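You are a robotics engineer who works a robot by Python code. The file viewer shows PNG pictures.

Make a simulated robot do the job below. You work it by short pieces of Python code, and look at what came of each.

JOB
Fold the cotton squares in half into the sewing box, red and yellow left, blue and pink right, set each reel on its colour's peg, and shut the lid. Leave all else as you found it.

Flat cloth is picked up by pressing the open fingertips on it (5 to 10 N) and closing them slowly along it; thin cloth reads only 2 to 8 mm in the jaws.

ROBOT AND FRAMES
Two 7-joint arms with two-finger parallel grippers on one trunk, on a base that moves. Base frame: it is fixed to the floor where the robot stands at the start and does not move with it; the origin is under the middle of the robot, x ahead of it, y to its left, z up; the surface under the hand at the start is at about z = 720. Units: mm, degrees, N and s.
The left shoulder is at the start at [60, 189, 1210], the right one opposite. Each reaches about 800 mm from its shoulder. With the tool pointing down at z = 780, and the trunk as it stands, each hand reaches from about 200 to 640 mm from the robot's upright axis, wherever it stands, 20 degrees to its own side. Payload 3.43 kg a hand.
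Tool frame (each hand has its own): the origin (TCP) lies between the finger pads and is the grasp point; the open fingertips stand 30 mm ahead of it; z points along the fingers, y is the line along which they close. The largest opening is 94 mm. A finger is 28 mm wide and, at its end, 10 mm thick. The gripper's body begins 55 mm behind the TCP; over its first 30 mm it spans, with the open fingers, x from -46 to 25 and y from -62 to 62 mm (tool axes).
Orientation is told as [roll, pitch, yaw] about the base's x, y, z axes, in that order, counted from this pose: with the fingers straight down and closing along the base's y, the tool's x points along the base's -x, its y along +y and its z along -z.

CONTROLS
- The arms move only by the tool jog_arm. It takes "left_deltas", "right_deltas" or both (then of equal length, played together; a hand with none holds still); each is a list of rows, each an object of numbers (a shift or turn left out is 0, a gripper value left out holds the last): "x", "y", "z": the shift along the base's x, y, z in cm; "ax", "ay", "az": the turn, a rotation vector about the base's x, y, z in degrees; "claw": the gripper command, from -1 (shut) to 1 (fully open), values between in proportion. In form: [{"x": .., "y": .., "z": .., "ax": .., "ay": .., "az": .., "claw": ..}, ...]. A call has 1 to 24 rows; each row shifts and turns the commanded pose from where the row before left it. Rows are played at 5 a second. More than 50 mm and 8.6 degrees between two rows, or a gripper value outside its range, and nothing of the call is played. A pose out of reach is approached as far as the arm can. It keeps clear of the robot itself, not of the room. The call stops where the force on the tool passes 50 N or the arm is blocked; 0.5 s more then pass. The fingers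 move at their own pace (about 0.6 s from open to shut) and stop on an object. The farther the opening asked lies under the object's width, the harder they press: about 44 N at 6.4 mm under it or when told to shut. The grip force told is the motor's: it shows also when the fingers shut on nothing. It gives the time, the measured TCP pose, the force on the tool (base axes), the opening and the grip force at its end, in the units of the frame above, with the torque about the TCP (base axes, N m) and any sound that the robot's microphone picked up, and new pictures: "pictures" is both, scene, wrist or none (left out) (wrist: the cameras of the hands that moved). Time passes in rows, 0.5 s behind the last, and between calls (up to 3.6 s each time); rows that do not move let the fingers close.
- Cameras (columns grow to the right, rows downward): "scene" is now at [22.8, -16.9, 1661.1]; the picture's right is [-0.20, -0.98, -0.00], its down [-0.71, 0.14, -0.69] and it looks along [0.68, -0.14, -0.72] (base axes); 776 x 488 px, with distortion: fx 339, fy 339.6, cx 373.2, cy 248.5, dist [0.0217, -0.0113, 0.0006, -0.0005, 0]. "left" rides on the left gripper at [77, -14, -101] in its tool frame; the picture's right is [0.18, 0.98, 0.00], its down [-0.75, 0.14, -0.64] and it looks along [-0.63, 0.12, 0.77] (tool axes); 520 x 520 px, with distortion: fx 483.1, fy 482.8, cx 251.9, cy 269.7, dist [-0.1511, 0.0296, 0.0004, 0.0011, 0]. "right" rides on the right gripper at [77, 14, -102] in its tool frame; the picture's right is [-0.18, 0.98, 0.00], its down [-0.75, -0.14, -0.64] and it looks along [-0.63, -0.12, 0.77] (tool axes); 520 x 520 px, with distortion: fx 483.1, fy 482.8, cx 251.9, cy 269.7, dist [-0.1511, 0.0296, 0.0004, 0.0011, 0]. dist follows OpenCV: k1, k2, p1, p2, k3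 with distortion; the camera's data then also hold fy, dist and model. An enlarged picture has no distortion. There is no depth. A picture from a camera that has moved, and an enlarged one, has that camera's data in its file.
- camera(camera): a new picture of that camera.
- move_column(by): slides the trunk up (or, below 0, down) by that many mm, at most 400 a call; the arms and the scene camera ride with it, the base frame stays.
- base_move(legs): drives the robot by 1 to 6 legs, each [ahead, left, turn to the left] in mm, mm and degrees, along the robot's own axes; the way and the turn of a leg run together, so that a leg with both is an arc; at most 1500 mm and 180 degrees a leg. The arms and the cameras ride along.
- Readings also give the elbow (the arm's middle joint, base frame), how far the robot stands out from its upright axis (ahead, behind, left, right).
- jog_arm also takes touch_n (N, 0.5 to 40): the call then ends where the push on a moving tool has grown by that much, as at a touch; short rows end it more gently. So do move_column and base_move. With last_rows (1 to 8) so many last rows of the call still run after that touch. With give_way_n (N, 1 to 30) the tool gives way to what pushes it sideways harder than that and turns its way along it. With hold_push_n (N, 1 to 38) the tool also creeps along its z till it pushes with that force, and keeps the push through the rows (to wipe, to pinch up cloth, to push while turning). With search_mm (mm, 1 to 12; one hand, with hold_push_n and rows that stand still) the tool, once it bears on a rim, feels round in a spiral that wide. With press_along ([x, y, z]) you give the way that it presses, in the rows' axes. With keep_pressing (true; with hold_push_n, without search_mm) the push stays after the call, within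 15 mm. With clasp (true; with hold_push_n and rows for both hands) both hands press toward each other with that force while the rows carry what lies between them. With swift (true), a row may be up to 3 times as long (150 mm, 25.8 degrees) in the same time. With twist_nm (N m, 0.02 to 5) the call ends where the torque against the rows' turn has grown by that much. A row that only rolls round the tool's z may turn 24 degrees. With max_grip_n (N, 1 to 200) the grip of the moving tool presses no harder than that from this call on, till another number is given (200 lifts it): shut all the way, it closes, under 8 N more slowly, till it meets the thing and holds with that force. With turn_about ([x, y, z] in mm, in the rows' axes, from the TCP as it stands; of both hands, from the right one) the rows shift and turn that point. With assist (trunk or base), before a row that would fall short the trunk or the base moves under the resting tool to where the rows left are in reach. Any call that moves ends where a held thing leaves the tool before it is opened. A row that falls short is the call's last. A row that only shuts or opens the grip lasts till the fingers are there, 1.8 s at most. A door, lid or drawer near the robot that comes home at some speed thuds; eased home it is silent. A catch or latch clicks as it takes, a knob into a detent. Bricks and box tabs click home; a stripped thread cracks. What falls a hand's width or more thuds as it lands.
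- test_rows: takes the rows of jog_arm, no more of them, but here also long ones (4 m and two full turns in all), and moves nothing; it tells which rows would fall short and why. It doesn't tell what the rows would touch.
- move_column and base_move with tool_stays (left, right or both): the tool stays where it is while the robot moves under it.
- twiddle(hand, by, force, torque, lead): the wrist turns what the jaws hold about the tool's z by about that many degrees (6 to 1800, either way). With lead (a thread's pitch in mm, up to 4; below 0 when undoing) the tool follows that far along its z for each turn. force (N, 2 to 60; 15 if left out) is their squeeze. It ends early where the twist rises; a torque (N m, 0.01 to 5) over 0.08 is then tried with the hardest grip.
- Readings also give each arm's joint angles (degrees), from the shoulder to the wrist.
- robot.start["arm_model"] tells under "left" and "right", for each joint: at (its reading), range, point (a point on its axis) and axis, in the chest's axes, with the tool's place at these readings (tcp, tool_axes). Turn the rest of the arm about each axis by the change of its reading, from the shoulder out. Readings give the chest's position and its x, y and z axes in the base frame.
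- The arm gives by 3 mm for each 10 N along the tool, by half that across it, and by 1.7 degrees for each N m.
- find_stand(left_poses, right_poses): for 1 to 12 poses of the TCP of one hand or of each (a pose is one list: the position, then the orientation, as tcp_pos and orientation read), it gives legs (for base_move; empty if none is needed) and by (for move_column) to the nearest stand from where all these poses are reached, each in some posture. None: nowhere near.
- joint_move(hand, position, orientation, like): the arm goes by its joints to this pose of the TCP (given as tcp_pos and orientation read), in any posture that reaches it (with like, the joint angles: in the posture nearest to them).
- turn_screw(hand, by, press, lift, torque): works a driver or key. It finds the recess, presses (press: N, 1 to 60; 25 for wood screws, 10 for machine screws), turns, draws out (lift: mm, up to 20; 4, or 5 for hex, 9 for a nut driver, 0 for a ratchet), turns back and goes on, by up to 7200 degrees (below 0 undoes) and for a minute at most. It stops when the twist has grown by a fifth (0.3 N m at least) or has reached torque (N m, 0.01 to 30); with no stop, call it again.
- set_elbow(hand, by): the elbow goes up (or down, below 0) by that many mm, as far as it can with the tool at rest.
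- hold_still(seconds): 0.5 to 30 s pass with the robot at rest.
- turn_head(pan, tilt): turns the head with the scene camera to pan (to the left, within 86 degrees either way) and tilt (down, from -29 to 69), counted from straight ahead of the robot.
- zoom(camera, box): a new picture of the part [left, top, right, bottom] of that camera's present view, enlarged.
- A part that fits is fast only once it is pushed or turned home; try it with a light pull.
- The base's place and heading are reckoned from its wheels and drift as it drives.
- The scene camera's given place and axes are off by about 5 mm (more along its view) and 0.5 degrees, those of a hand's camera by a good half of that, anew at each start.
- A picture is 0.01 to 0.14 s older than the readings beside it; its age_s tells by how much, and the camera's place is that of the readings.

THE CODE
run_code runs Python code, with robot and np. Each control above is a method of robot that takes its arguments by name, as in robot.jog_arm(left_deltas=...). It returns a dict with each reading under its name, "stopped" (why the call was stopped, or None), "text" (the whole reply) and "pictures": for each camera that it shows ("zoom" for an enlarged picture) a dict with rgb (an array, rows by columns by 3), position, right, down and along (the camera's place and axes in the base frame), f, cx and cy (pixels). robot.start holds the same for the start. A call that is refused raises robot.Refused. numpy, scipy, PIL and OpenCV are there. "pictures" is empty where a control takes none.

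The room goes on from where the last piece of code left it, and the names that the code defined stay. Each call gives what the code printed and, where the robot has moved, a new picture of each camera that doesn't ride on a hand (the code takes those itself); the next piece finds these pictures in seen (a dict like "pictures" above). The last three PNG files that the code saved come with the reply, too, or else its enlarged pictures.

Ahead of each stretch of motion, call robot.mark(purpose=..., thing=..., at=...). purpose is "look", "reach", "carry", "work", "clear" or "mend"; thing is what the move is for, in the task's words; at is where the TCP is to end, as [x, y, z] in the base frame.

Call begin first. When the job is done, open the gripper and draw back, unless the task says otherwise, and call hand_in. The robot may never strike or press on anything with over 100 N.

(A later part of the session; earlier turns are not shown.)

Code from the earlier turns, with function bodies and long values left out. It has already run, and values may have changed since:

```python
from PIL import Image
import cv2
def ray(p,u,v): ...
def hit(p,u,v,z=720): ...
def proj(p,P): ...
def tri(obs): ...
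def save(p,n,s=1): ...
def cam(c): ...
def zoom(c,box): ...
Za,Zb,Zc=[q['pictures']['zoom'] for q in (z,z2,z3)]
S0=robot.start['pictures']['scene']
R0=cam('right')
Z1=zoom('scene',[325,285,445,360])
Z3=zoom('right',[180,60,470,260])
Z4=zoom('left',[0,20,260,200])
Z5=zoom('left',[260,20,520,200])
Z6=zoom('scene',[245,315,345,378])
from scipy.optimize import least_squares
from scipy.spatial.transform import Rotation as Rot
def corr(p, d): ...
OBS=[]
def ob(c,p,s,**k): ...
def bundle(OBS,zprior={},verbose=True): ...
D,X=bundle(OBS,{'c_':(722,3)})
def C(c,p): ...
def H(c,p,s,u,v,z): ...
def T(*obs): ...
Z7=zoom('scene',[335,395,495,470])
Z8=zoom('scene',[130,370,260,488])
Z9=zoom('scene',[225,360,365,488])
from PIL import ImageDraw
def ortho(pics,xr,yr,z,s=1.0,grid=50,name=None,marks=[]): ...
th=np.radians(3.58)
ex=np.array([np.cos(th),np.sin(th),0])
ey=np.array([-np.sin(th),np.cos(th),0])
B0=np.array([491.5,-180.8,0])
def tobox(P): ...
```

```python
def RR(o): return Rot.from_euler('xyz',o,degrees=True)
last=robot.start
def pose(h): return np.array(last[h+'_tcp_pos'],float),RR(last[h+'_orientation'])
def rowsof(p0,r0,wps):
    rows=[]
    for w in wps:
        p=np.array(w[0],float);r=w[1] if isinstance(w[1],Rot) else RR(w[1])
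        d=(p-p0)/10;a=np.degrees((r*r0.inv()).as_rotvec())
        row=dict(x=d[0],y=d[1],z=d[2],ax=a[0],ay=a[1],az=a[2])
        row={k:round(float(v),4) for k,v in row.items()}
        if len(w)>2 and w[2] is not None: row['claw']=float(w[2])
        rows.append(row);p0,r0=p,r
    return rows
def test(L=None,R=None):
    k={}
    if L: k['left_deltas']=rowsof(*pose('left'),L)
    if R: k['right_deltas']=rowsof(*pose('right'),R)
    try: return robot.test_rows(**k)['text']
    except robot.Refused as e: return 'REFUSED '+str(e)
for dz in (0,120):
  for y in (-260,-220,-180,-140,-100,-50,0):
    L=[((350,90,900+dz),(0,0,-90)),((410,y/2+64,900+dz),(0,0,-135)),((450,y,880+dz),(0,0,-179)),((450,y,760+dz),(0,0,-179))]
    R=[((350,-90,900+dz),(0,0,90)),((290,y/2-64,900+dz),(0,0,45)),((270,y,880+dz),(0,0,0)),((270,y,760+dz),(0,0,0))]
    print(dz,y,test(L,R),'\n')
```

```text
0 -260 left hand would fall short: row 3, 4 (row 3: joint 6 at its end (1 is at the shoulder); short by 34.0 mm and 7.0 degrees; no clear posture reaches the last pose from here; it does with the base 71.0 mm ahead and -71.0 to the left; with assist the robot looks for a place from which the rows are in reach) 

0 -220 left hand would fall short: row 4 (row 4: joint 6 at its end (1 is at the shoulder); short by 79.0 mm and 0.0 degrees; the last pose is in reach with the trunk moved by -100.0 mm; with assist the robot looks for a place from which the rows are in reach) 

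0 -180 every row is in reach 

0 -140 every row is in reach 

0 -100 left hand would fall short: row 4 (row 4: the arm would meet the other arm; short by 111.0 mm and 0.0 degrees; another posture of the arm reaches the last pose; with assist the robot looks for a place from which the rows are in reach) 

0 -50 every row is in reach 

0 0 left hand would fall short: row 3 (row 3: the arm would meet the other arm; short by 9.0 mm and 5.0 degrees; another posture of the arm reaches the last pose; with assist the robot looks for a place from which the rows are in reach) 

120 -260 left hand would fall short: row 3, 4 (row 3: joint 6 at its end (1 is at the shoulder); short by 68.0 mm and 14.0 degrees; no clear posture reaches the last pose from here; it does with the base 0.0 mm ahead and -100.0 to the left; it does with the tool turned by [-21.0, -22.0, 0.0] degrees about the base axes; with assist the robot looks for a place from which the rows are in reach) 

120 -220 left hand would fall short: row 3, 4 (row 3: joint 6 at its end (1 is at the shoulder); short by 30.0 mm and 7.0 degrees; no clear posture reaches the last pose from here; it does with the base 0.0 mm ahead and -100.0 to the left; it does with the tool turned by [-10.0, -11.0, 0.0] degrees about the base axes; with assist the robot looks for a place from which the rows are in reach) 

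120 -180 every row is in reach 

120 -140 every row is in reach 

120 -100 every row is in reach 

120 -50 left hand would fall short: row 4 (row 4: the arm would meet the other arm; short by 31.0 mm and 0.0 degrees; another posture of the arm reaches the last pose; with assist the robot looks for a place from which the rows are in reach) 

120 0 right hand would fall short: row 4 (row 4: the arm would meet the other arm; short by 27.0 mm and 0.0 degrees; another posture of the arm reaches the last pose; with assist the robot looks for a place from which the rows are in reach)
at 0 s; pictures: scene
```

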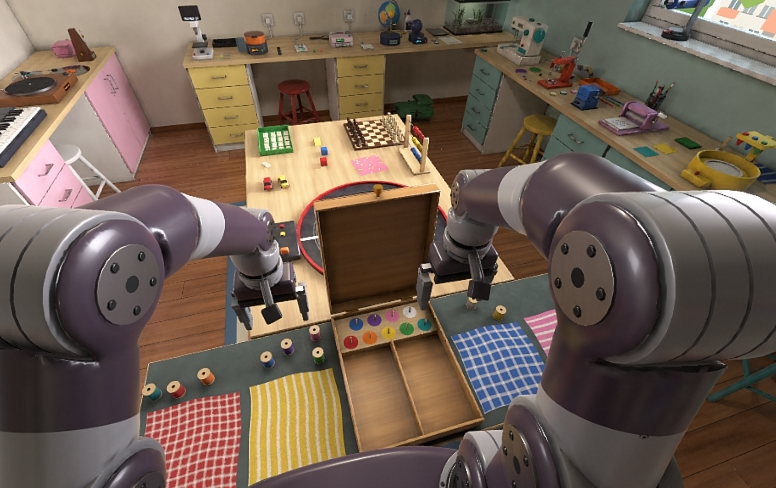

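```python
ez=np.array([0,0,1.])
def frombox(x,y,z): return B0+x*ex+y*ey+z*ez
def Rz(a): return Rot.from_euler('z',a,degrees=True)
def Rv(ax,a): return Rot.from_rotvec(np.radians(a)*np.array(ax,float)/np.linalg.norm(ax))
def pair(c,ang,tilt=0,half=90,lean=0):
    # c: midpoint between the fingertips; ang: turn of the pair (0: side by side, left hand at +y); tilt about the fold line
    u=Rz(ang).apply([0,1,0]);out=[]
    for s in (1,-1):
        r=Rv(u,tilt)*Rz(ang)*Rv([1,0,0],-s*lean)*Rz(-90*s)
        tz=r.apply([0,0,-1])
        out.append((np.array(c,float)+s*half*u-30*tz,r))
    return out
def seq(c0,a0,tilt=15,lean=0,side=1):
    aB=np.degrees(th)-90*side
    S=[pair([c0[0],c0[1],850],a0,0,lean=lean),pair([c0[0],c0[1],720],a0,0,lean=lean),pair([c0[0],c0[1],880],a0,0,lean=lean)]
    e=frombox(-126.5,side*25,880);s0=np.array([c0[0],c0[1],880.])
    for t in (.25,.5,.75,1): S.append(pair(s0+(e-s0)*t,a0+(aB-a0)*t,-tilt*t,lean=lean))
    for y,z in ((25,825),(55,790),(85,755),(110,735),(120,800),(120,880)): S.append(pair(frombox(-126.5,side*y,z),aB,-tilt,lean=lean))
    return S
def emul(S,b,psi=0,dz=0):
    Ri=Rz(-psi)
    return [[(Ri.apply(s[i][0]-np.array([b[0],b[1],0]))+dz*ez,Ri*s[i][1]) for s in S] for i in (0,1)]
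S=seq([332,362],2)
print([ (np.round(s[0]),np.round(s[1].apply([0,0,-1])*100)) for s in S[-3]])
for by in (90,110,130,150):
  for lean in (0,):
    for c in ([332,362],[346,110]):
        print(by,lean,c,test(*emul(seq(c,2,lean=lean),(-0.0624*by,by)))[:330])
```

```text
[(array([448., -66., 764.]), array([  2., -26., -97.])), (array([268., -77., 764.]), array([  2., -26., -97.]))]
90 0 [332, 362] every row is in reach
90 0 [346, 110] every row is in reach
110 0 [332, 362] every row is in reach
110 0 [346, 110] every row is in reach
130 0 [332, 362] every row is in reach
130 0 [346, 110] every row is in reach
150 0 [332, 362] left hand would fall short: row 7, 8, 9 (row 7: joint 6 at its end (1 is at the shoulder); short by 8.0 mm and 1.0 degrees; another posture of the arm reaches the last pose; with assist the robot looks for a place from which the rows are in reach)
150 0 [346, 110] left hand would fall short: row 7, 8, 9 (row 7: joint 6 at its end (1 is at the shoulder); short by 9.0 mm and 2.0 degrees; another posture of the arm reaches the last pose; with assist the robot looks for a place from which the rows are in reach)
at 0 s; pictures: scene
```

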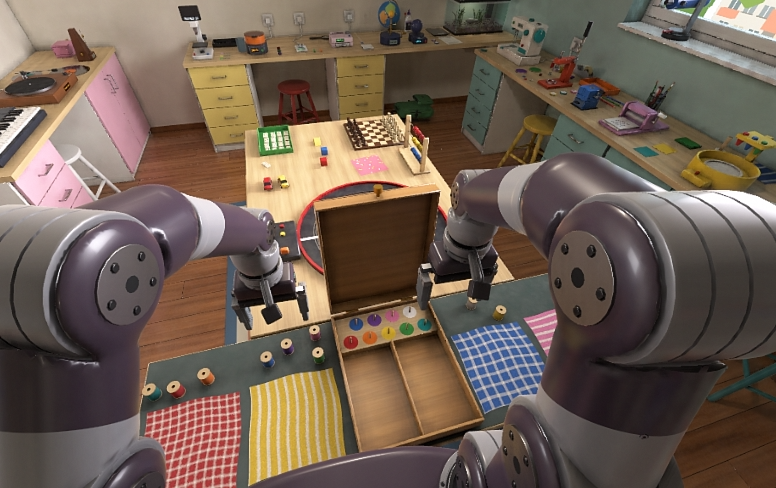

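```python
for by in (0,35,65):
    for c in ([332,362],[346,110]):
        print(by,c,test(*emul(seq(c,2),(-0.0624*by,by)))[:260])
# red midline from its pattern
ortho([C('scene',q) for q in (S0,Za,Z8,Z9)],(200,520),(-20,510),722,2.5,name='a.png')
```

```text
0 [332, 362] right hand would fall short: row 2 (row 2: the arm would meet the robot's body; short by 18.0 mm and 0.0 degrees; another posture of the arm reaches the last pose; with assist the robot looks for a place from which the rows are in reach)
0 [346, 110] every row is in reach
35 [332, 362] every row is in reach
35 [346, 110] every row is in reach
65 [332, 362] every row is in reach
65 [346, 110] every row is in reach
at 0 s; pictures: scene, a.png
```

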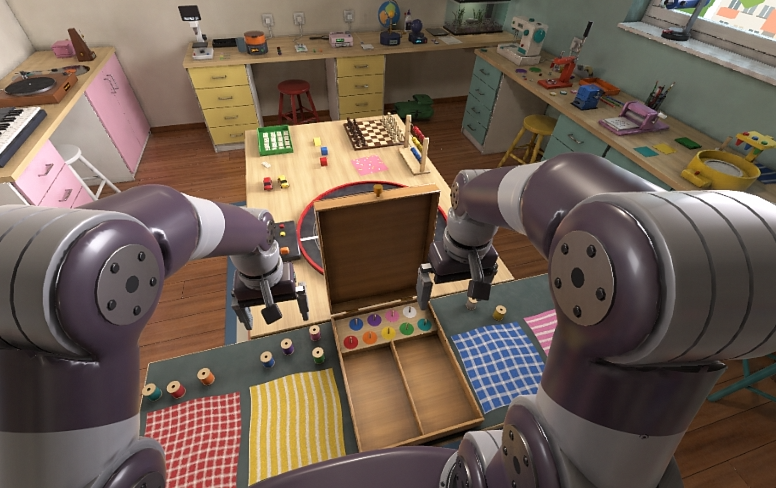

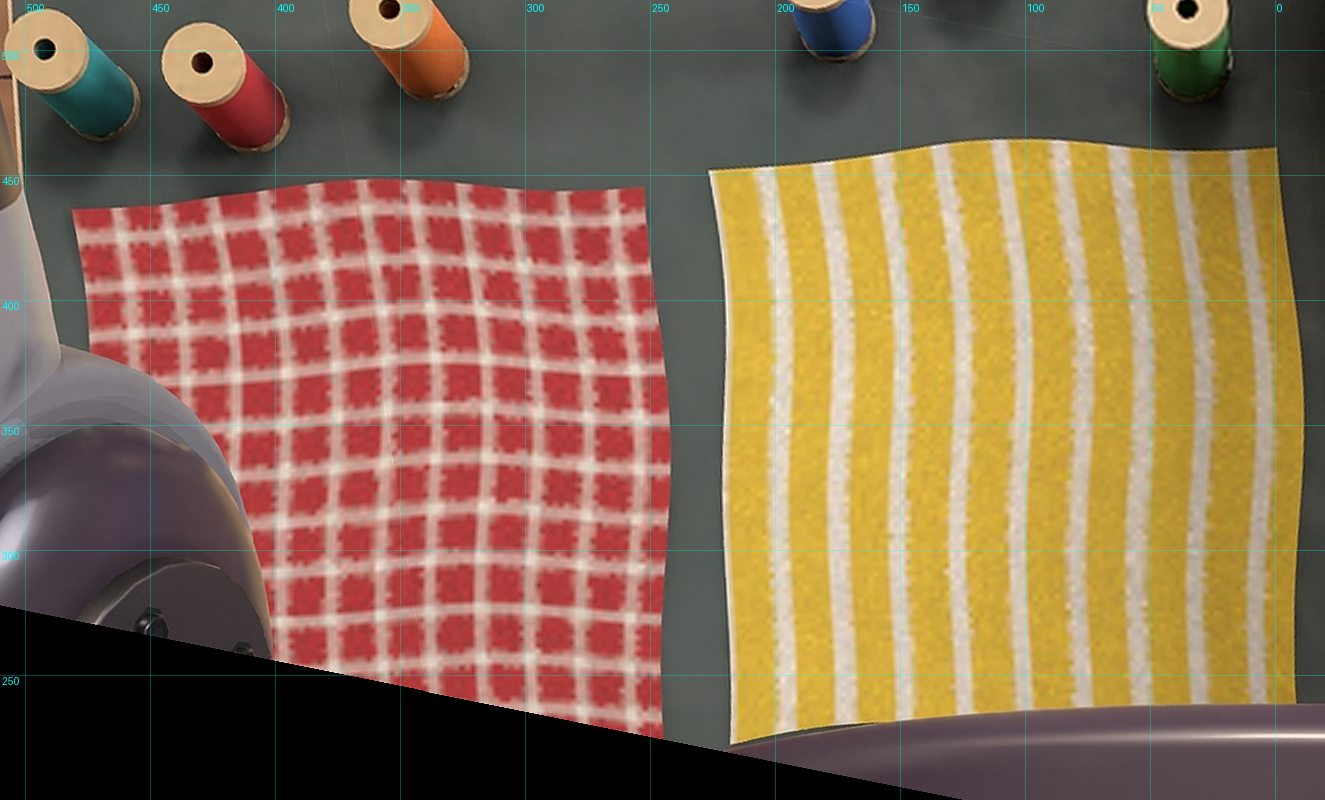

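```python
def show(r,keys=('tcp_pos','orientation','contact_force','width','grip_force','joint angles','elbow')):
    global last
    last=r
    print('t',r['time'],'stopped:',r['stopped'])
    for h in ('left','right'):
        print(' ',h,*[f"{k}={r.get(h+'_'+k)}" for k in keys])
robot.mark(purpose='reach',thing='red cotton square',at=[324,447,750])
r=robot.base_move(legs=[[-6,100,0]]);show(r);print(r['text'])
S1=cam('scene');L1=cam('left');R1=cam('right')
save(L1,'a.png',1.5);save(R1,'b.png',1.5)
```

```text
t 1.6 stopped: None
  left tcp_pos=[398.5, 185.4, 1122.8] orientation=[-0.1, 0.2, -0.1] contact_force=[0.9, -0.7, -0.2] width=94.0 grip_force=0.0 joint angles=[-16.8, 12.7, 15.2, 105.6, 0.0, 46.6, 16.8] elbow=[187.7, 250.0, 1487.7]
  right tcp_pos=[337.9, -127.7, 1188.5] orientation=[0.0, 0.1, 0.0] contact_force=[0.3, 0.9, 0.1] width=94.2 grip_force=0.2 joint angles=[8.3, -4.2, 12.1, 117.1, 0.0, 55.0, -8.4] elbow=[96.1, -95.0, 1521.0]
time: 1.6
left_tcp_pos: [398.5, 185.4, 1122.8]
left_orientation: [-0.1, 0.2, -0.1]
left_contact_force: [0.9, -0.7, -0.2]
left_moment: [-0.03, -0.01, 0.0]
left_width: 94.0
left_grip_force: 0.0
left_joint angles: [-16.8, 12.7, 15.2, 105.6, 0.0, 46.6, 16.8]
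left_elbow: [187.7, 250.0, 1487.7]
right_tcp_pos: [337.9, -127.7, 1188.5]
right_orientation: [0.0, 0.1, 0.0]
right_contact_force: [0.3, 0.9, 0.1]
right_moment: [-0.02, 0.0, -0.01]
right_width: 94.2
right_grip_force: 0.2
right_joint angles: [8.3, -4.2, 12.1, 117.1, 0.0, 55.0, -8.4]
right_elbow: [96.1, -95.0, 1521.0]
trunk travel left (down, up): [-782.0, 208.0]
robot x, y, heading: [-6.3, 102.1, -0.4]
stands out: [456.0, 230.0, 272.0, 290.0]
chest position: [-4.1, 101.8, 1209.1]
chest axes: [[1.0, -0.0027, -0.0009], [0.0027, 1.0, -0.0015], [0.0009, 0.0015, 1.0]]
head pan, tilt: [-11.4, 46.2]
at 2 s; pictures: scene, a.png, b.png
```

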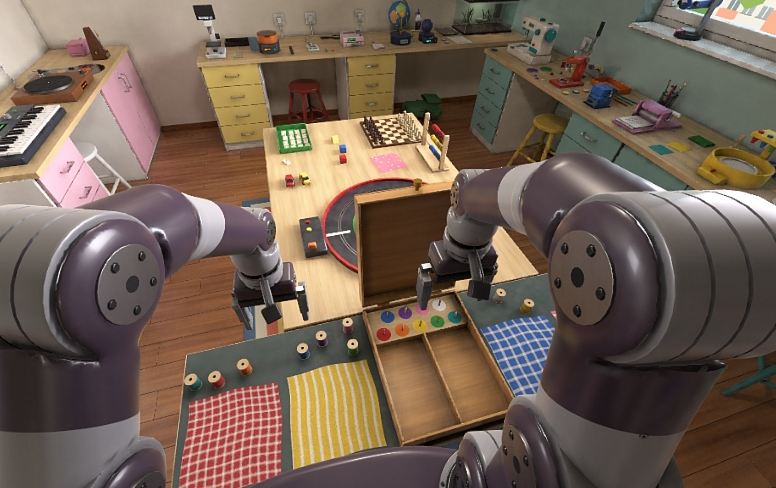

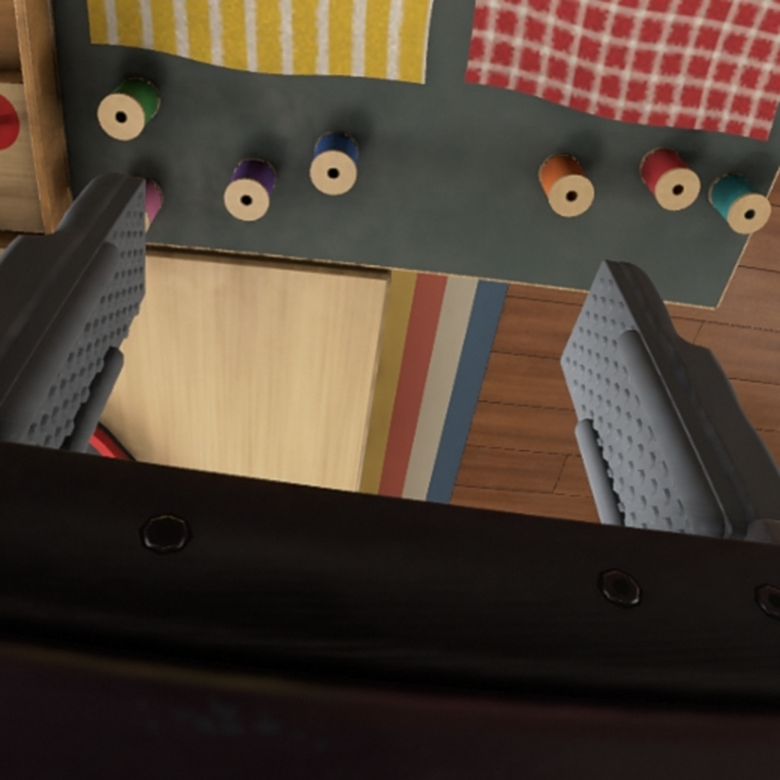

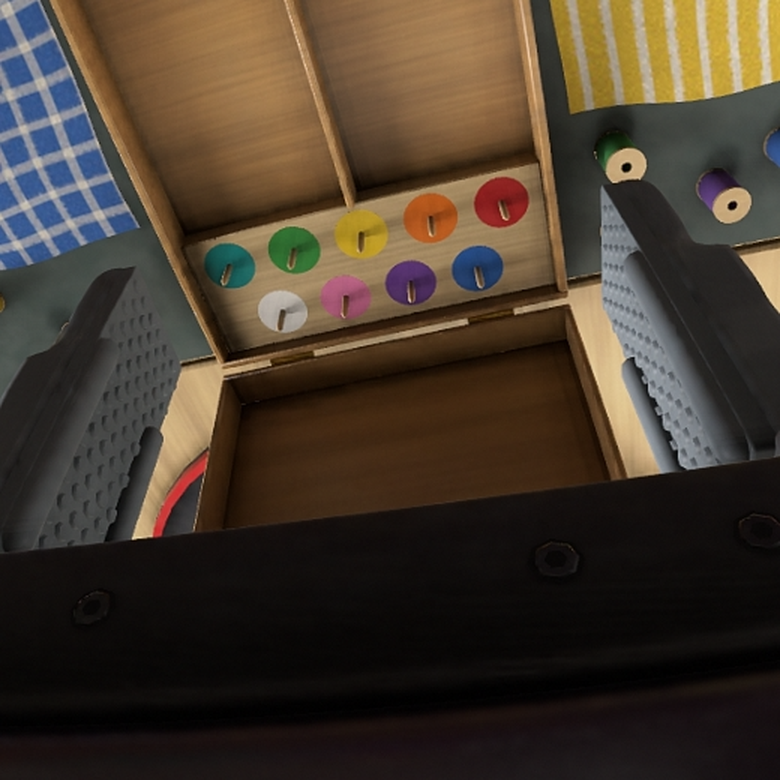

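```python
for n,uv in dict(r_green=(121,117),r_purple=(246,200),r_blue=(333,173),r_orange=(571,196),r_red=(678,189),r_teal=(750,214)).items():
    print(n,H('left',L1,1.5,*uv,764.3),X.get(n))
for n,uv in dict(r_green=(627,167),r_purple=(732,206)).items(): print(n,H('right',R1,1.5,*uv,764.3))
print(H('right',R1,1.5,135,227,722),X['c_bFL'])
S1=cam('scene')
Y1=zoom('scene',[160,365,300,488]);Y2=zoom('scene',[270,350,410,480]);Y3=zoom('scene',[360,290,530,450])
ortho([C('scene',q) for q in (S1,Y3,Y1,Y2)],(180,520),(-60,510),722,2.4,name='a.png')
Y4=zoom('scene',[345,170,465,245]);save(Y4,'b.png',1.5)
Y5=zoom('scene',[470,270,560,330]);save(Y5,'c.png',1.5)
```

```text
r_green [494.1  33.5 764.3] [494.4  32.  764.1]
r_purple [539.1 119.3 764.3] [539.5 118.9 764.3]
r_blue [509.7 174.8 764.3] [509.9 174.4 764.3]
r_orange [494.6 336.  764.3] [494.7 335.5 764.4]
r_red [473.5 407.3 764.3] None
r_teal [478.9 467.3 764.3] None
r_green [491.8  31.4 764.3]
r_purple [537.4 116.7 764.3]
[ 485.  -373.3  722. ] [ 489.2 -369.1  722.1]
at 2 s; pictures: a.png, b.png, c.png
```

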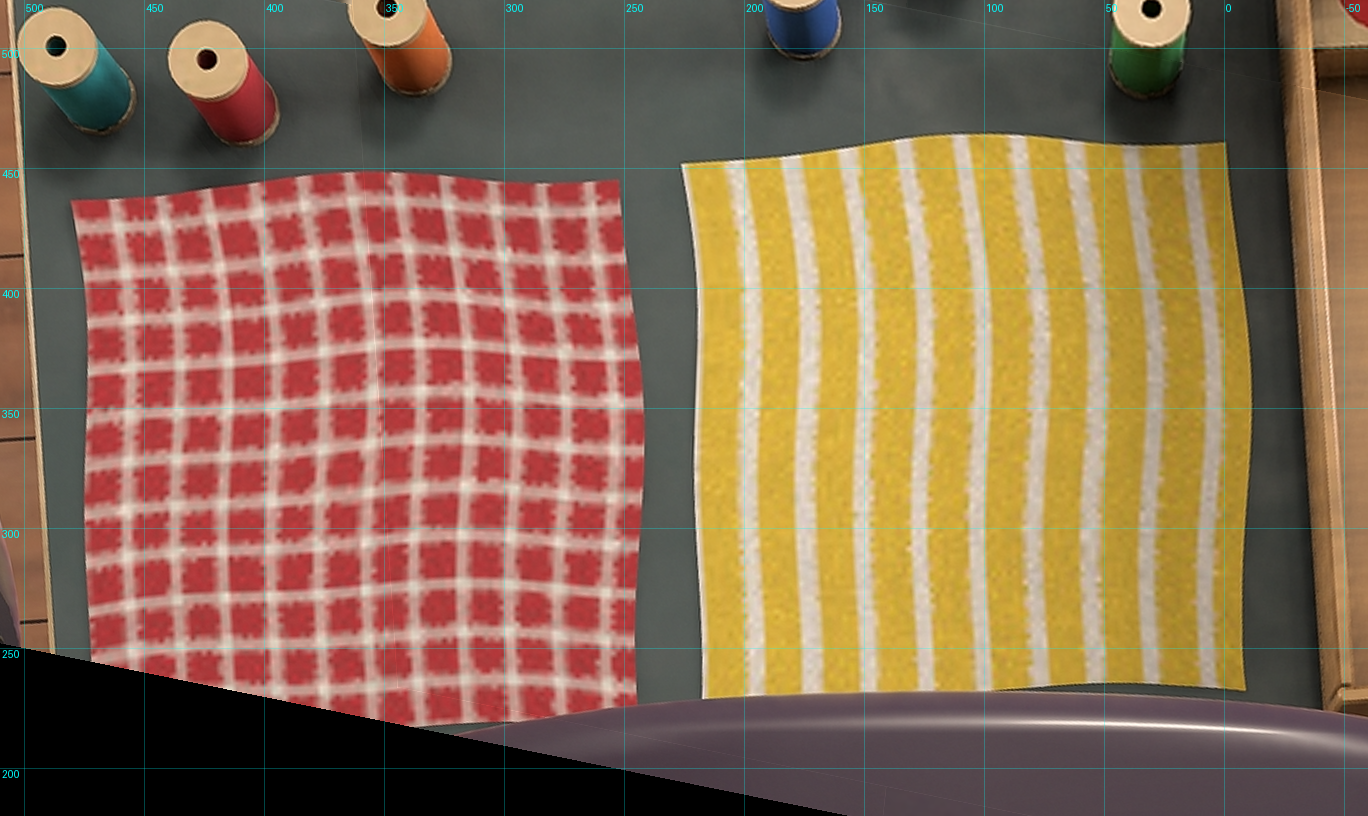

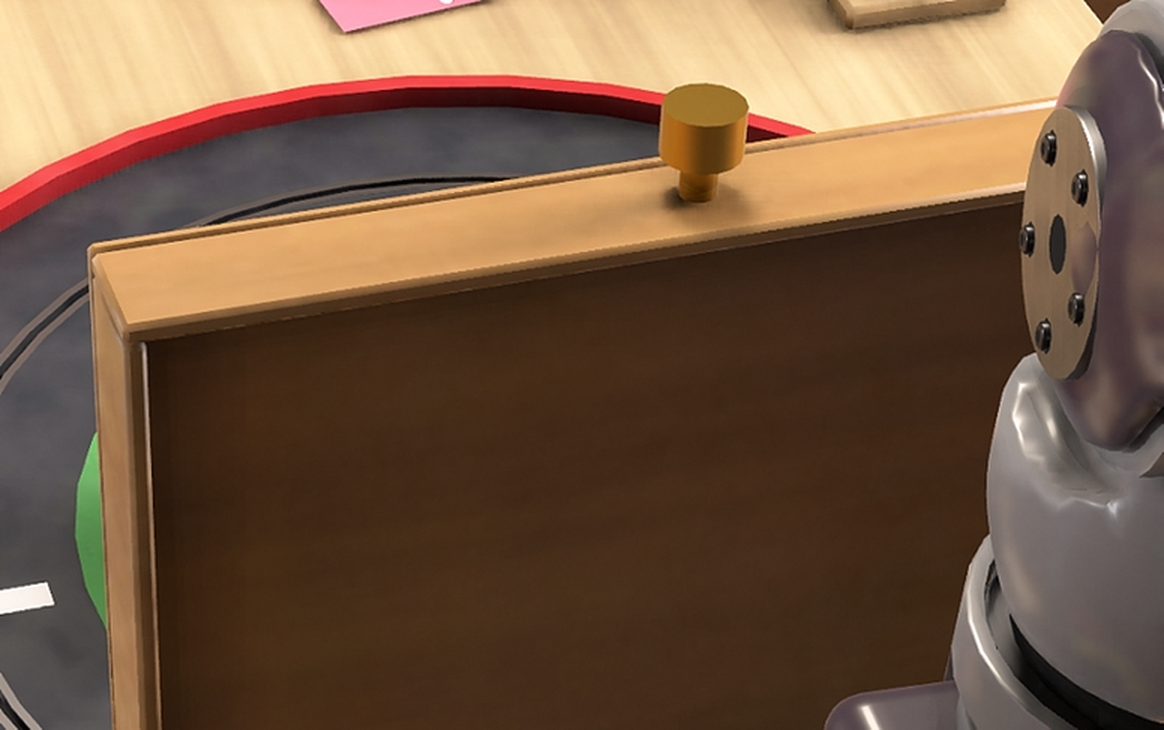

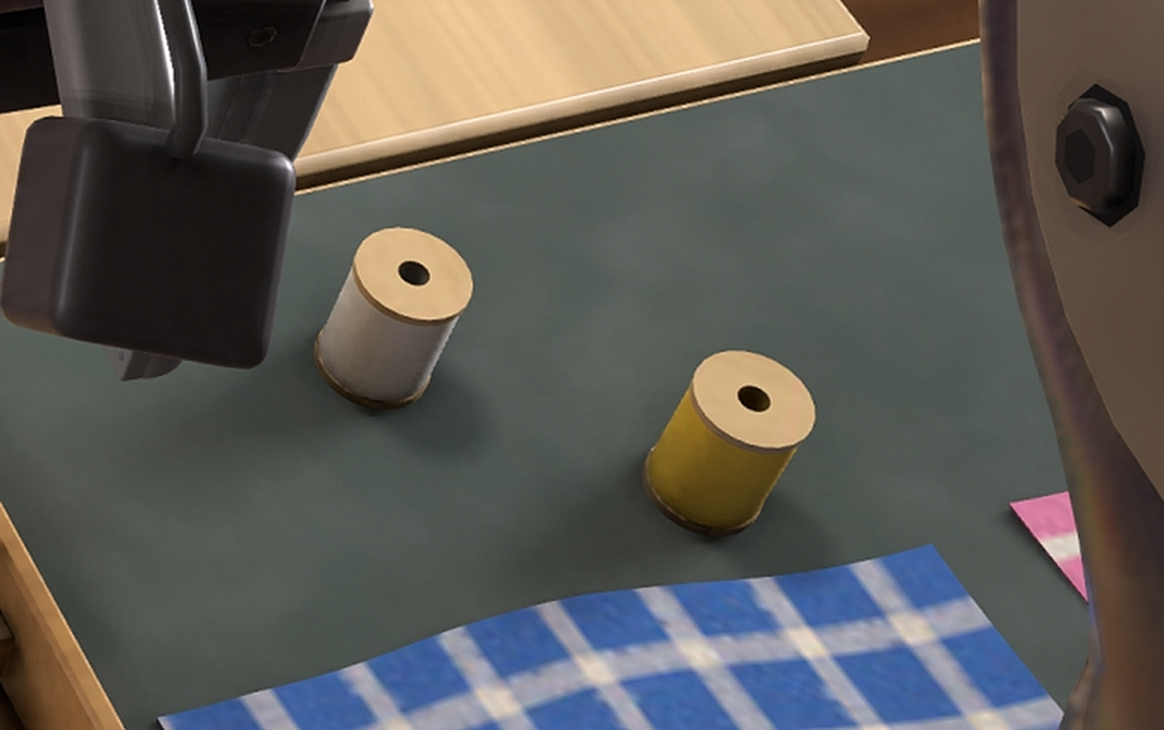

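```python
from scipy.interpolate import PchipInterpolator
CL={'left':1.0,'right':1.0}
def claw(w): return float(np.clip(w/47-1,-1,1))
def plan(W,step=38,rstep=7.0,n=None,ease=0.5,nmin=2):
    # W: {hand:[(pos,rot,claw or None),...]}, the same count for both; smooth path through the points
    K={}
    for h,ws in W.items():
        p,r=pose(h);P=[p];Rs=[r];c=[CL[h]]
        for w in ws:
            P.append(np.array(w[0],float));Rs.append(w[1] if isinstance(w[1],Rot) else RR(w[1]));c.append(w[2] if len(w)>2 and w[2] is not None else c[-1])
        K[h]=(np.array(P),Rs,np.array(c))
    m=len(next(iter(K.values()))[0])
    seg=[max(1e-3,*[max(np.linalg.norm(P[i+1]-P[i])/step,np.degrees((Rs[i+1]*Rs[i].inv()).magnitude())/rstep) for P,Rs,c in K.values()]) for i in range(m-1)]
    s=np.r_[0,np.cumsum(seg)]
    N=n or max(nmin,int(np.ceil(s[-1]*1.12)))
    while True:
        v=np.ones(N)
        if N>=5: v[0]=v[-1]=1-ease
        t=np.cumsum(v)/v.sum()*s[-1];out={};ok=True
        for h,(P,Rs,c) in K.items():
            pp=PchipInterpolator(s,P)(t);cc=np.interp(t,s,c);rr=[]
            for tt in t:
                i=min(m-2,int(np.searchsorted(s,tt,side='right'))-1);f=(tt-s[i])/(s[i+1]-s[i])
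                rr.append(Rot.from_rotvec((Rs[i+1]*Rs[i].inv()).as_rotvec()*f)*Rs[i])
            # no change of the opening under 3 mm
            cur=c[0];c2=[]
            for x in cc:
                if abs(x-c[-1])<1e-6 or (abs(x-cur)*47>=3.5 and abs(x-c[-1])*47>=3.5): cur=x
                c2.append(cur)
            rows=rowsof(P[0],Rs[0],list(zip(pp,rr,c2)));out[h+'_deltas']=rows
            if max(np.linalg.norm([q['x'],q['y'],q['z']]) for q in rows)>4.95 or max(np.linalg.norm([q['ax'],q['ay'],q['az']]) for q in rows)>8.5: ok=False
        if ok: return out
        N+=1
def play(k,**kw):
    r=robot.jog_arm(**k,**kw)
    for h in ('left','right'):
        if h+'_deltas' in k:
            for q in k[h+'_deltas']:
                if 'claw' in q: CL[h]=q['claw']
    show(r);return r
def go(L=None,R=None,step=38,rstep=7.0,n=None,check=True,dry=False,**kw):
    W={h:w for h,w in (('left',L),('right',R)) if w}
    k=plan(W,step,rstep,n);N=len(next(iter(k.values())))
    if N>24: raise Exception('too many rows %d'%N)
    if check:
        t=robot.test_rows(**k)['text']
        if 'every row is in reach' not in t: raise Exception(t)
    if dry: print('ok',N);return k
    return play(k,**kw)
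def gop(S,cl=None,**kw):
    if not isinstance(cl,list): cl=[cl]*len(S)
    return go([(s[0][0],s[0][1],c) for s,c in zip(S,cl)],[(s[1][0],s[1][1],c) for s,c in zip(S,cl)],**kw)
c0=[327,358.5];a0=2
robot.mark(purpose='reach',thing='red cotton square',at=[324,448,751])
r=gop([pair([*c0,745],a0)],claw(44),pictures='both')
for h,n in (('left','a.png'),('right','b.png')): save(r['pictures'][h],n,1.5)
```

```text
t 6.3 stopped: None
  left tcp_pos=[323.4, 446.0, 774.8] orientation=[-0.1, -0.4, -87.9] contact_force=[0.3, -0.2, -0.6] width=44.1 grip_force=0.1 joint angles=[30.4, 52.3, 45.0, 83.3, -21.9, -0.5, -96.3] elbow=[293.9, 428.8, 1254.2]
  right tcp_pos=[326.6, 267.5, 775.6] orientation=[0.3, -0.1, 91.8] contact_force=[-0.8, -0.5, 1.0] width=43.9 grip_force=0.1 joint angles=[-52.5, 73.5, 17.2, 66.3, 0.5, 22.9, -39.9] elbow=[244.0, 159.4, 1218.9]
at 6 s; pictures: scene, a.png, b.png
```

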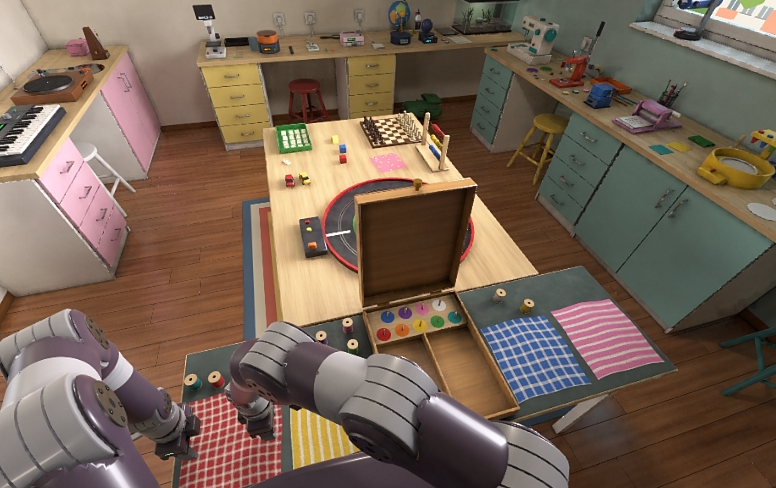

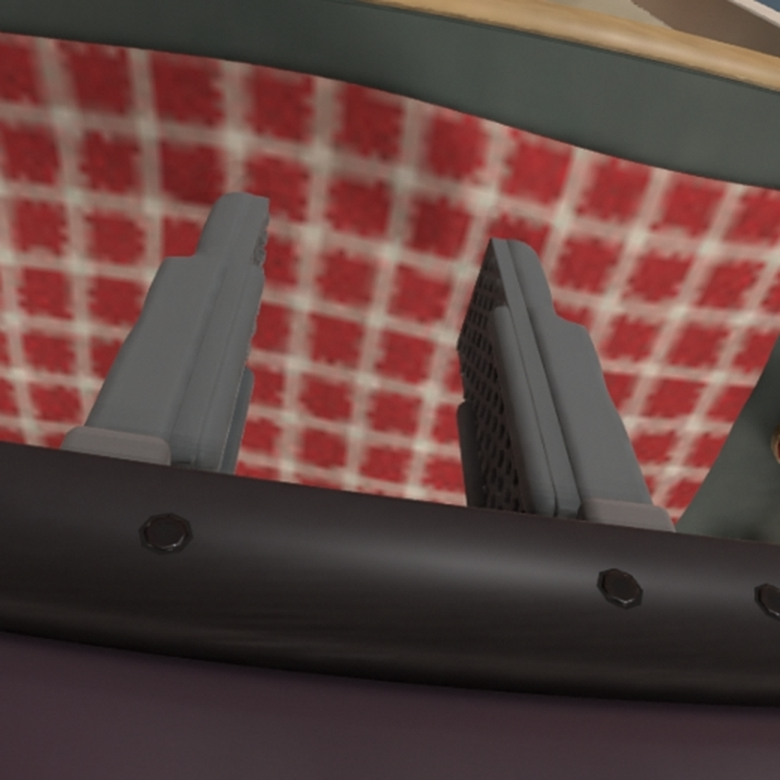

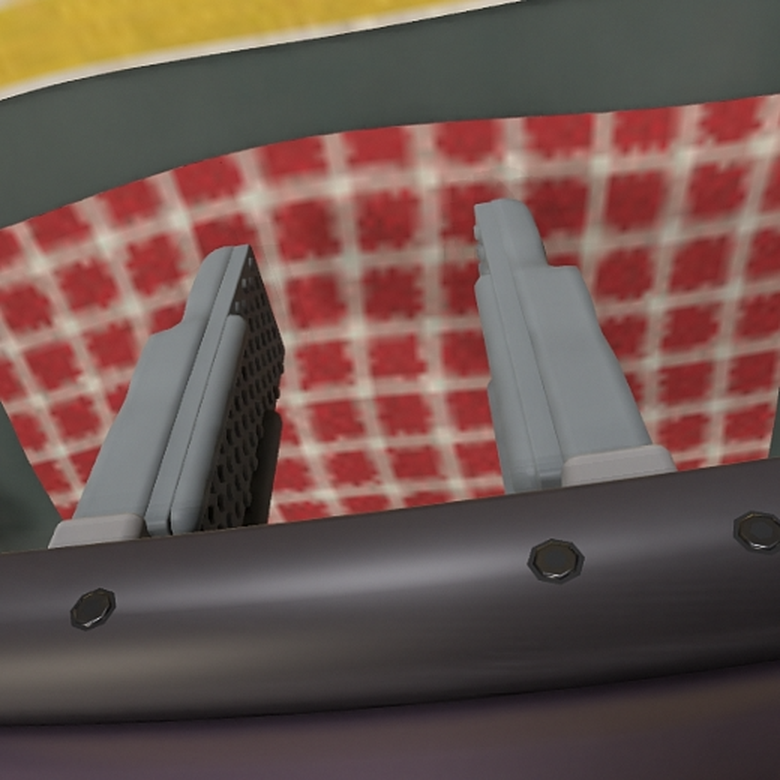

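```python
S2=cam('scene');V1=zoom('scene',[470,285,690,440]);V2=zoom('scene',[470,305,600,410]);V3=zoom('scene',[540,290,690,390])
ortho([C('scene',q) for q in (S2,V1,V2,V3)],(200,680),(-900,-300),722,2.0,name='a.png')
mk=[pose('left')[0],pose('right')[0]]
a=ortho([C('left',cam('left'))],(220,440),(330,500),722,3,marks=mk);b=ortho([C('right',cam('right'))],(220,440),(210,380),722,3,marks=mk)
im=Image.new('RGB',(a.width+b.width,a.height));im.paste(a,(0,0));im.paste(b,(a.width,0));im.save('b.png')
V4=zoom('scene',[520,360,700,470]);save(V4,'c.png')
```

```text
at 6 s; pictures: a.png, b.png, c.png
```

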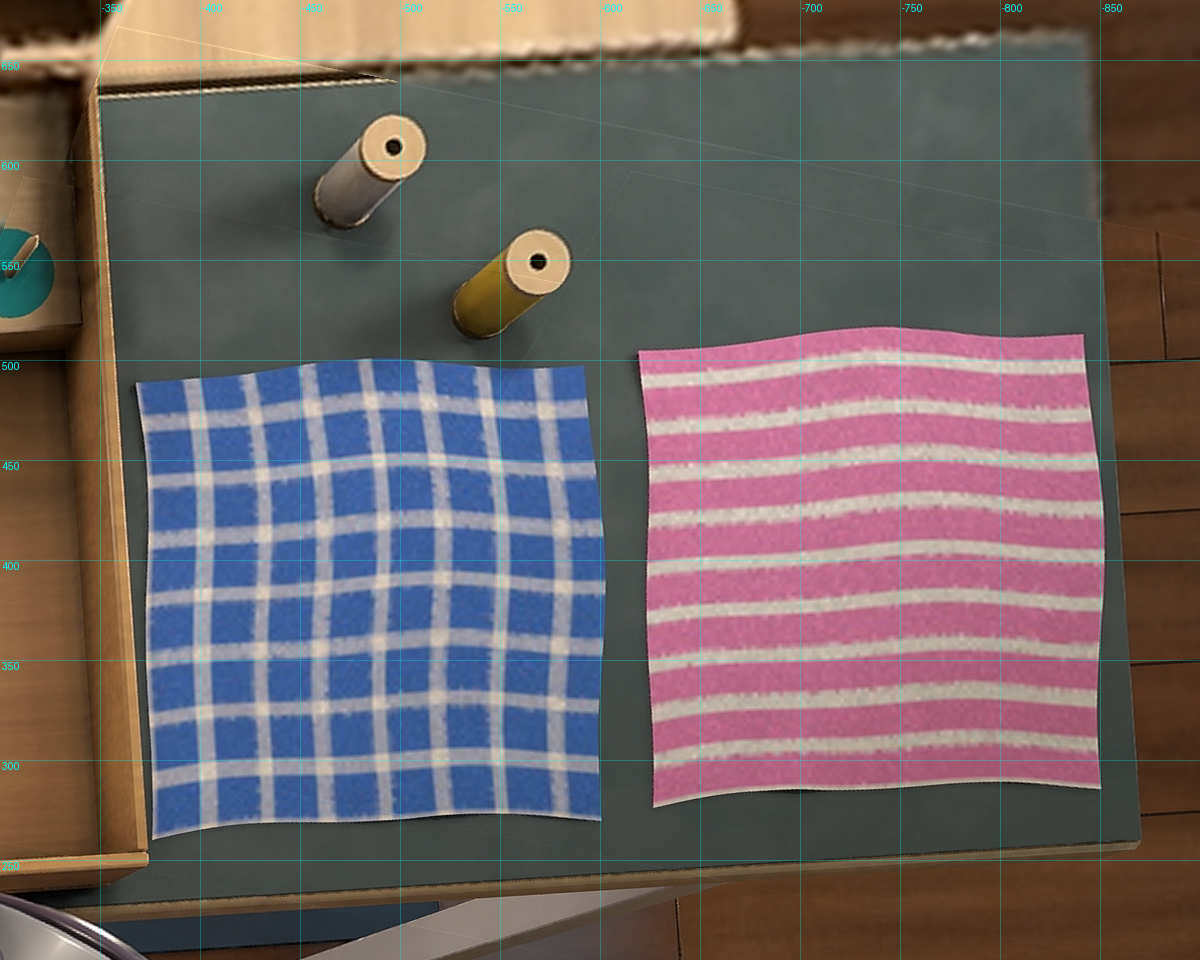

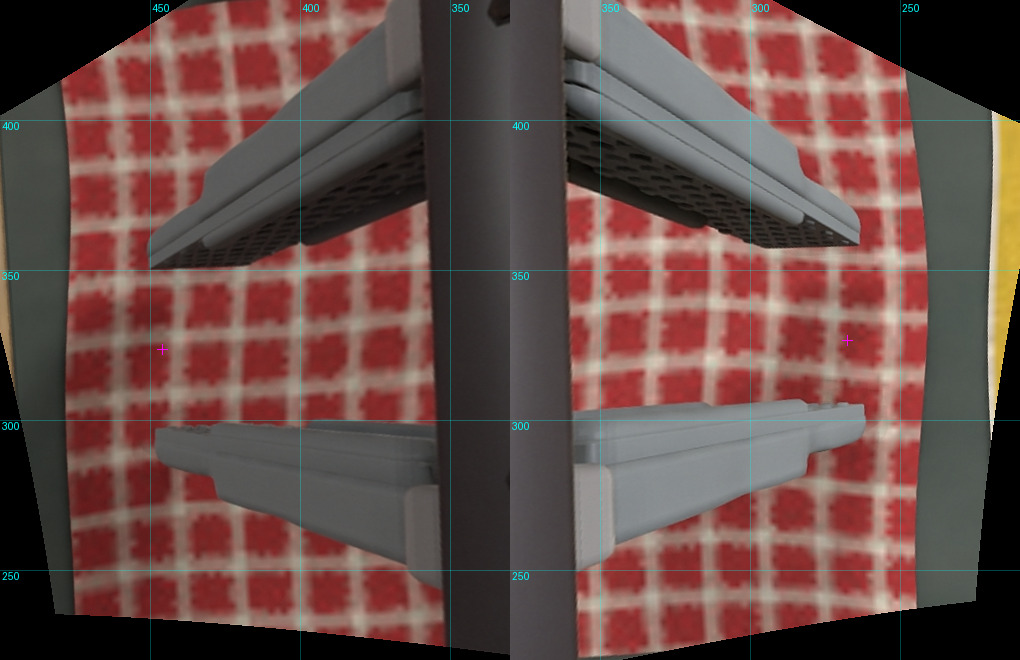

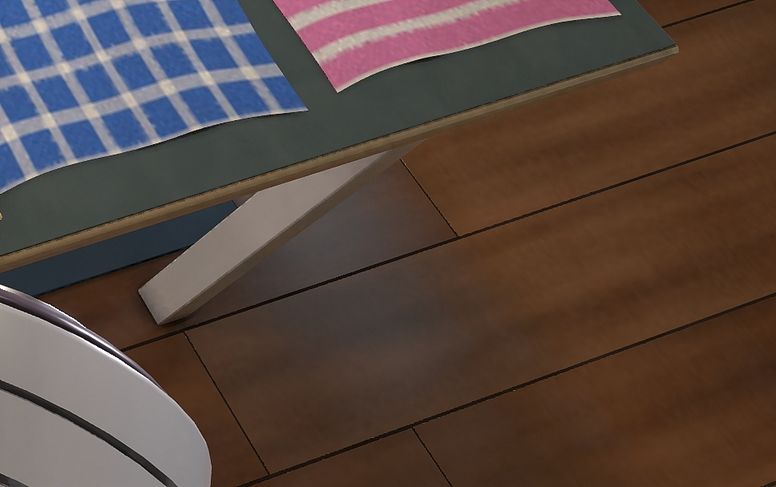

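```python
print('leg',H('scene',V4,1,160,325,0),H('scene',V4,1,139,291,0),H('scene',V4,1,186,315,0))
robot.mark(purpose='reach',thing='red cotton square',at=[324,449,750])
r=go([((323.5,449.5,760),(0,0,-87.5)),((323.5,449.5,747),(0,0,-87.5))],[((331.3,267.5,760),(0,0,92.5)),((331.3,267.5,747),(0,0,92.5))],n=7,touch_n=3)
```

```text
leg [ 296.2 -829.7    0. ] [ 330.  -826.4    0. ] [ 299.3 -861.6    0. ]
t 8.3 stopped: stopped in row 7 (left hand): the force on the tool changed by as much as was asked; the commanded pose now lies on the row's line, as far along as the tool got
  left tcp_pos=[321.8, 449.5, 751.6] orientation=[-0.1, 0.1, -87.8] contact_force=[-0.8, -0.2, 0.4] width=44.1 grip_force=0.1 joint angles=[31.0, 54.2, 50.9, 74.4, -22.3, 0.4, -96.4] elbow=[287.3, 430.4, 1230.2]
  right tcp_pos=[331.9, 266.5, 752.1] orientation=[-0.3, 0.2, 92.4] contact_force=[-0.1, -0.1, 0.4] width=43.9 grip_force=0.1 joint angles=[-52.2, 78.8, 16.2, 61.7, -0.6, 23.2, -39.7] elbow=[242.5, 156.2, 1190.6]
at 8 s; pictures: scene
```

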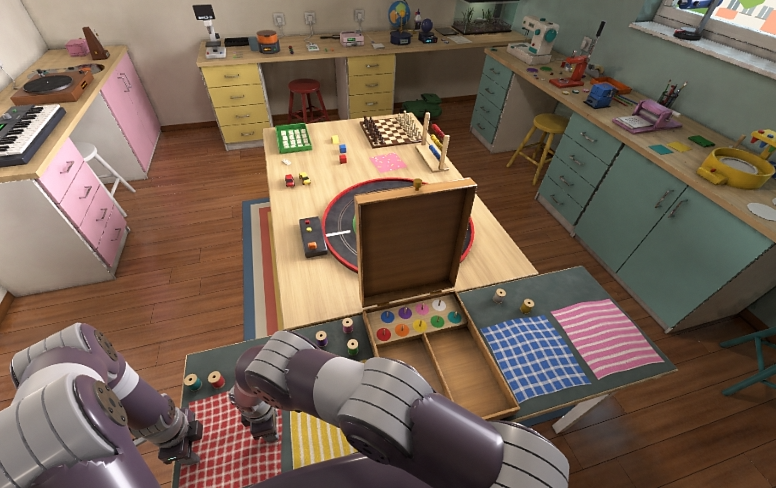

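```python
def pinch(w0=44,f=7,pre=4):
    ws=[w0]*pre+list(np.linspace(w0,0,10)[1:])+[0,0]
    rows=[dict(claw=claw(w)) for w in ws]
    return play(dict(left_deltas=rows,right_deltas=[dict(q) for q in rows]),hold_push_n=f,pictures='wrist')
def duo(r=None,n='a.png',s=1.25):
    ims=[Image.fromarray((r['pictures'][h] if r and h in r['pictures'] else cam(h))['rgb']) for h in ('left','right')]
    im=Image.new('RGB',(1040,520));im.paste(ims[0],(0,0));im.paste(ims[1],(520,0));im.resize((int(1040*s),int(520*s)),Image.LANCZOS).save(n)
robot.mark(purpose='work',thing='red cotton square',at=[322,449,750])
r=pinch();print(r['text'][:200]);duo(r)
```

```text
t 16.6 stopped: None
  left tcp_pos=[322.3, 449.8, 751.3] orientation=[0.1, 0.3, -87.6] contact_force=[1.1, -0.5, 5.2] width=2.3 grip_force=5.0 joint angles=[30.9, 54.0, 51.7, 73.5, -22.5, 0.6, -95.8] elbow=[285.9, 428.7, 1226.6]
  right tcp_pos=[332.1, 267.5, 750.9] orientation=[0.0, 0.1, 92.5] contact_force=[-0.2, 1.1, 7.4] width=2.3 grip_force=6.3 joint angles=[-52.1, 79.2, 16.0, 61.2, -0.2, 23.4, -40.5] elbow=[245.9, 155.5, 1191.8]
time: 16.6
left_tcp_pos: [322.3, 449.8, 751.3]
left_orientation: [0.1, 0.3, -87.6]
left_contact_force: [1.1, -0.5, 5.2]
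left_mean force: [0.27, -0.57, 6.83]
left_moment: [-0.01, -0.01, 0.01]
left_widt
at 17 s; pictures: scene, a.png
```

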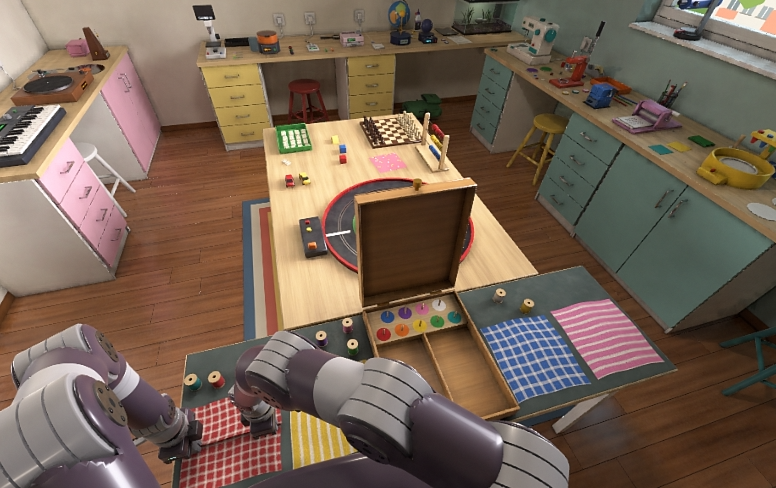

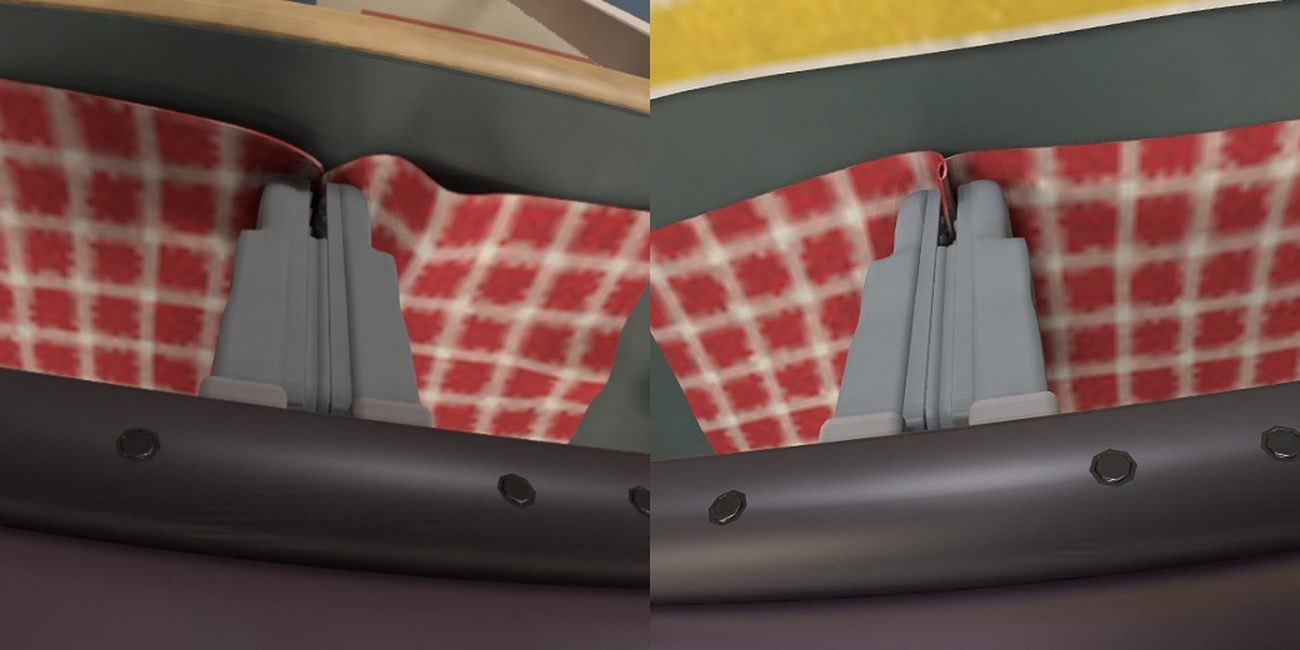

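```python
robot.mark(purpose='work',thing='red cotton square',at=[322,448,880])
r=gop([pair([327,358.5,745],3,half=90.5),pair([327,358.5,850],3,half=90)],-1,step=20,pictures='wrist');duo(r)
Q=zoom('scene',[130,340,350,488]);save(Q,'b.png',1.5)
```

```text
t 19.0 stopped: None
  left tcp_pos=[321.4, 449.2, 876.4] orientation=[0.0, 0.1, -87.1] contact_force=[0.4, 0.5, -0.1] width=2.2 grip_force=5.2 joint angles=[30.7, 44.6, 22.4, 112.3, -20.8, 0.5, -96.9] elbow=[287.0, 424.8, 1351.2]
  right tcp_pos=[332.1, 269.5, 877.2] orientation=[0.0, 0.1, 93.1] contact_force=[-0.4, -1.1, -0.4] width=2.4 grip_force=6.5 joint angles=[-52.3, 56.6, 18.0, 77.4, -0.1, 28.0, -40.8] elbow=[233.5, 141.4, 1304.8]
at 19 s; pictures: scene, a.png, b.png
```

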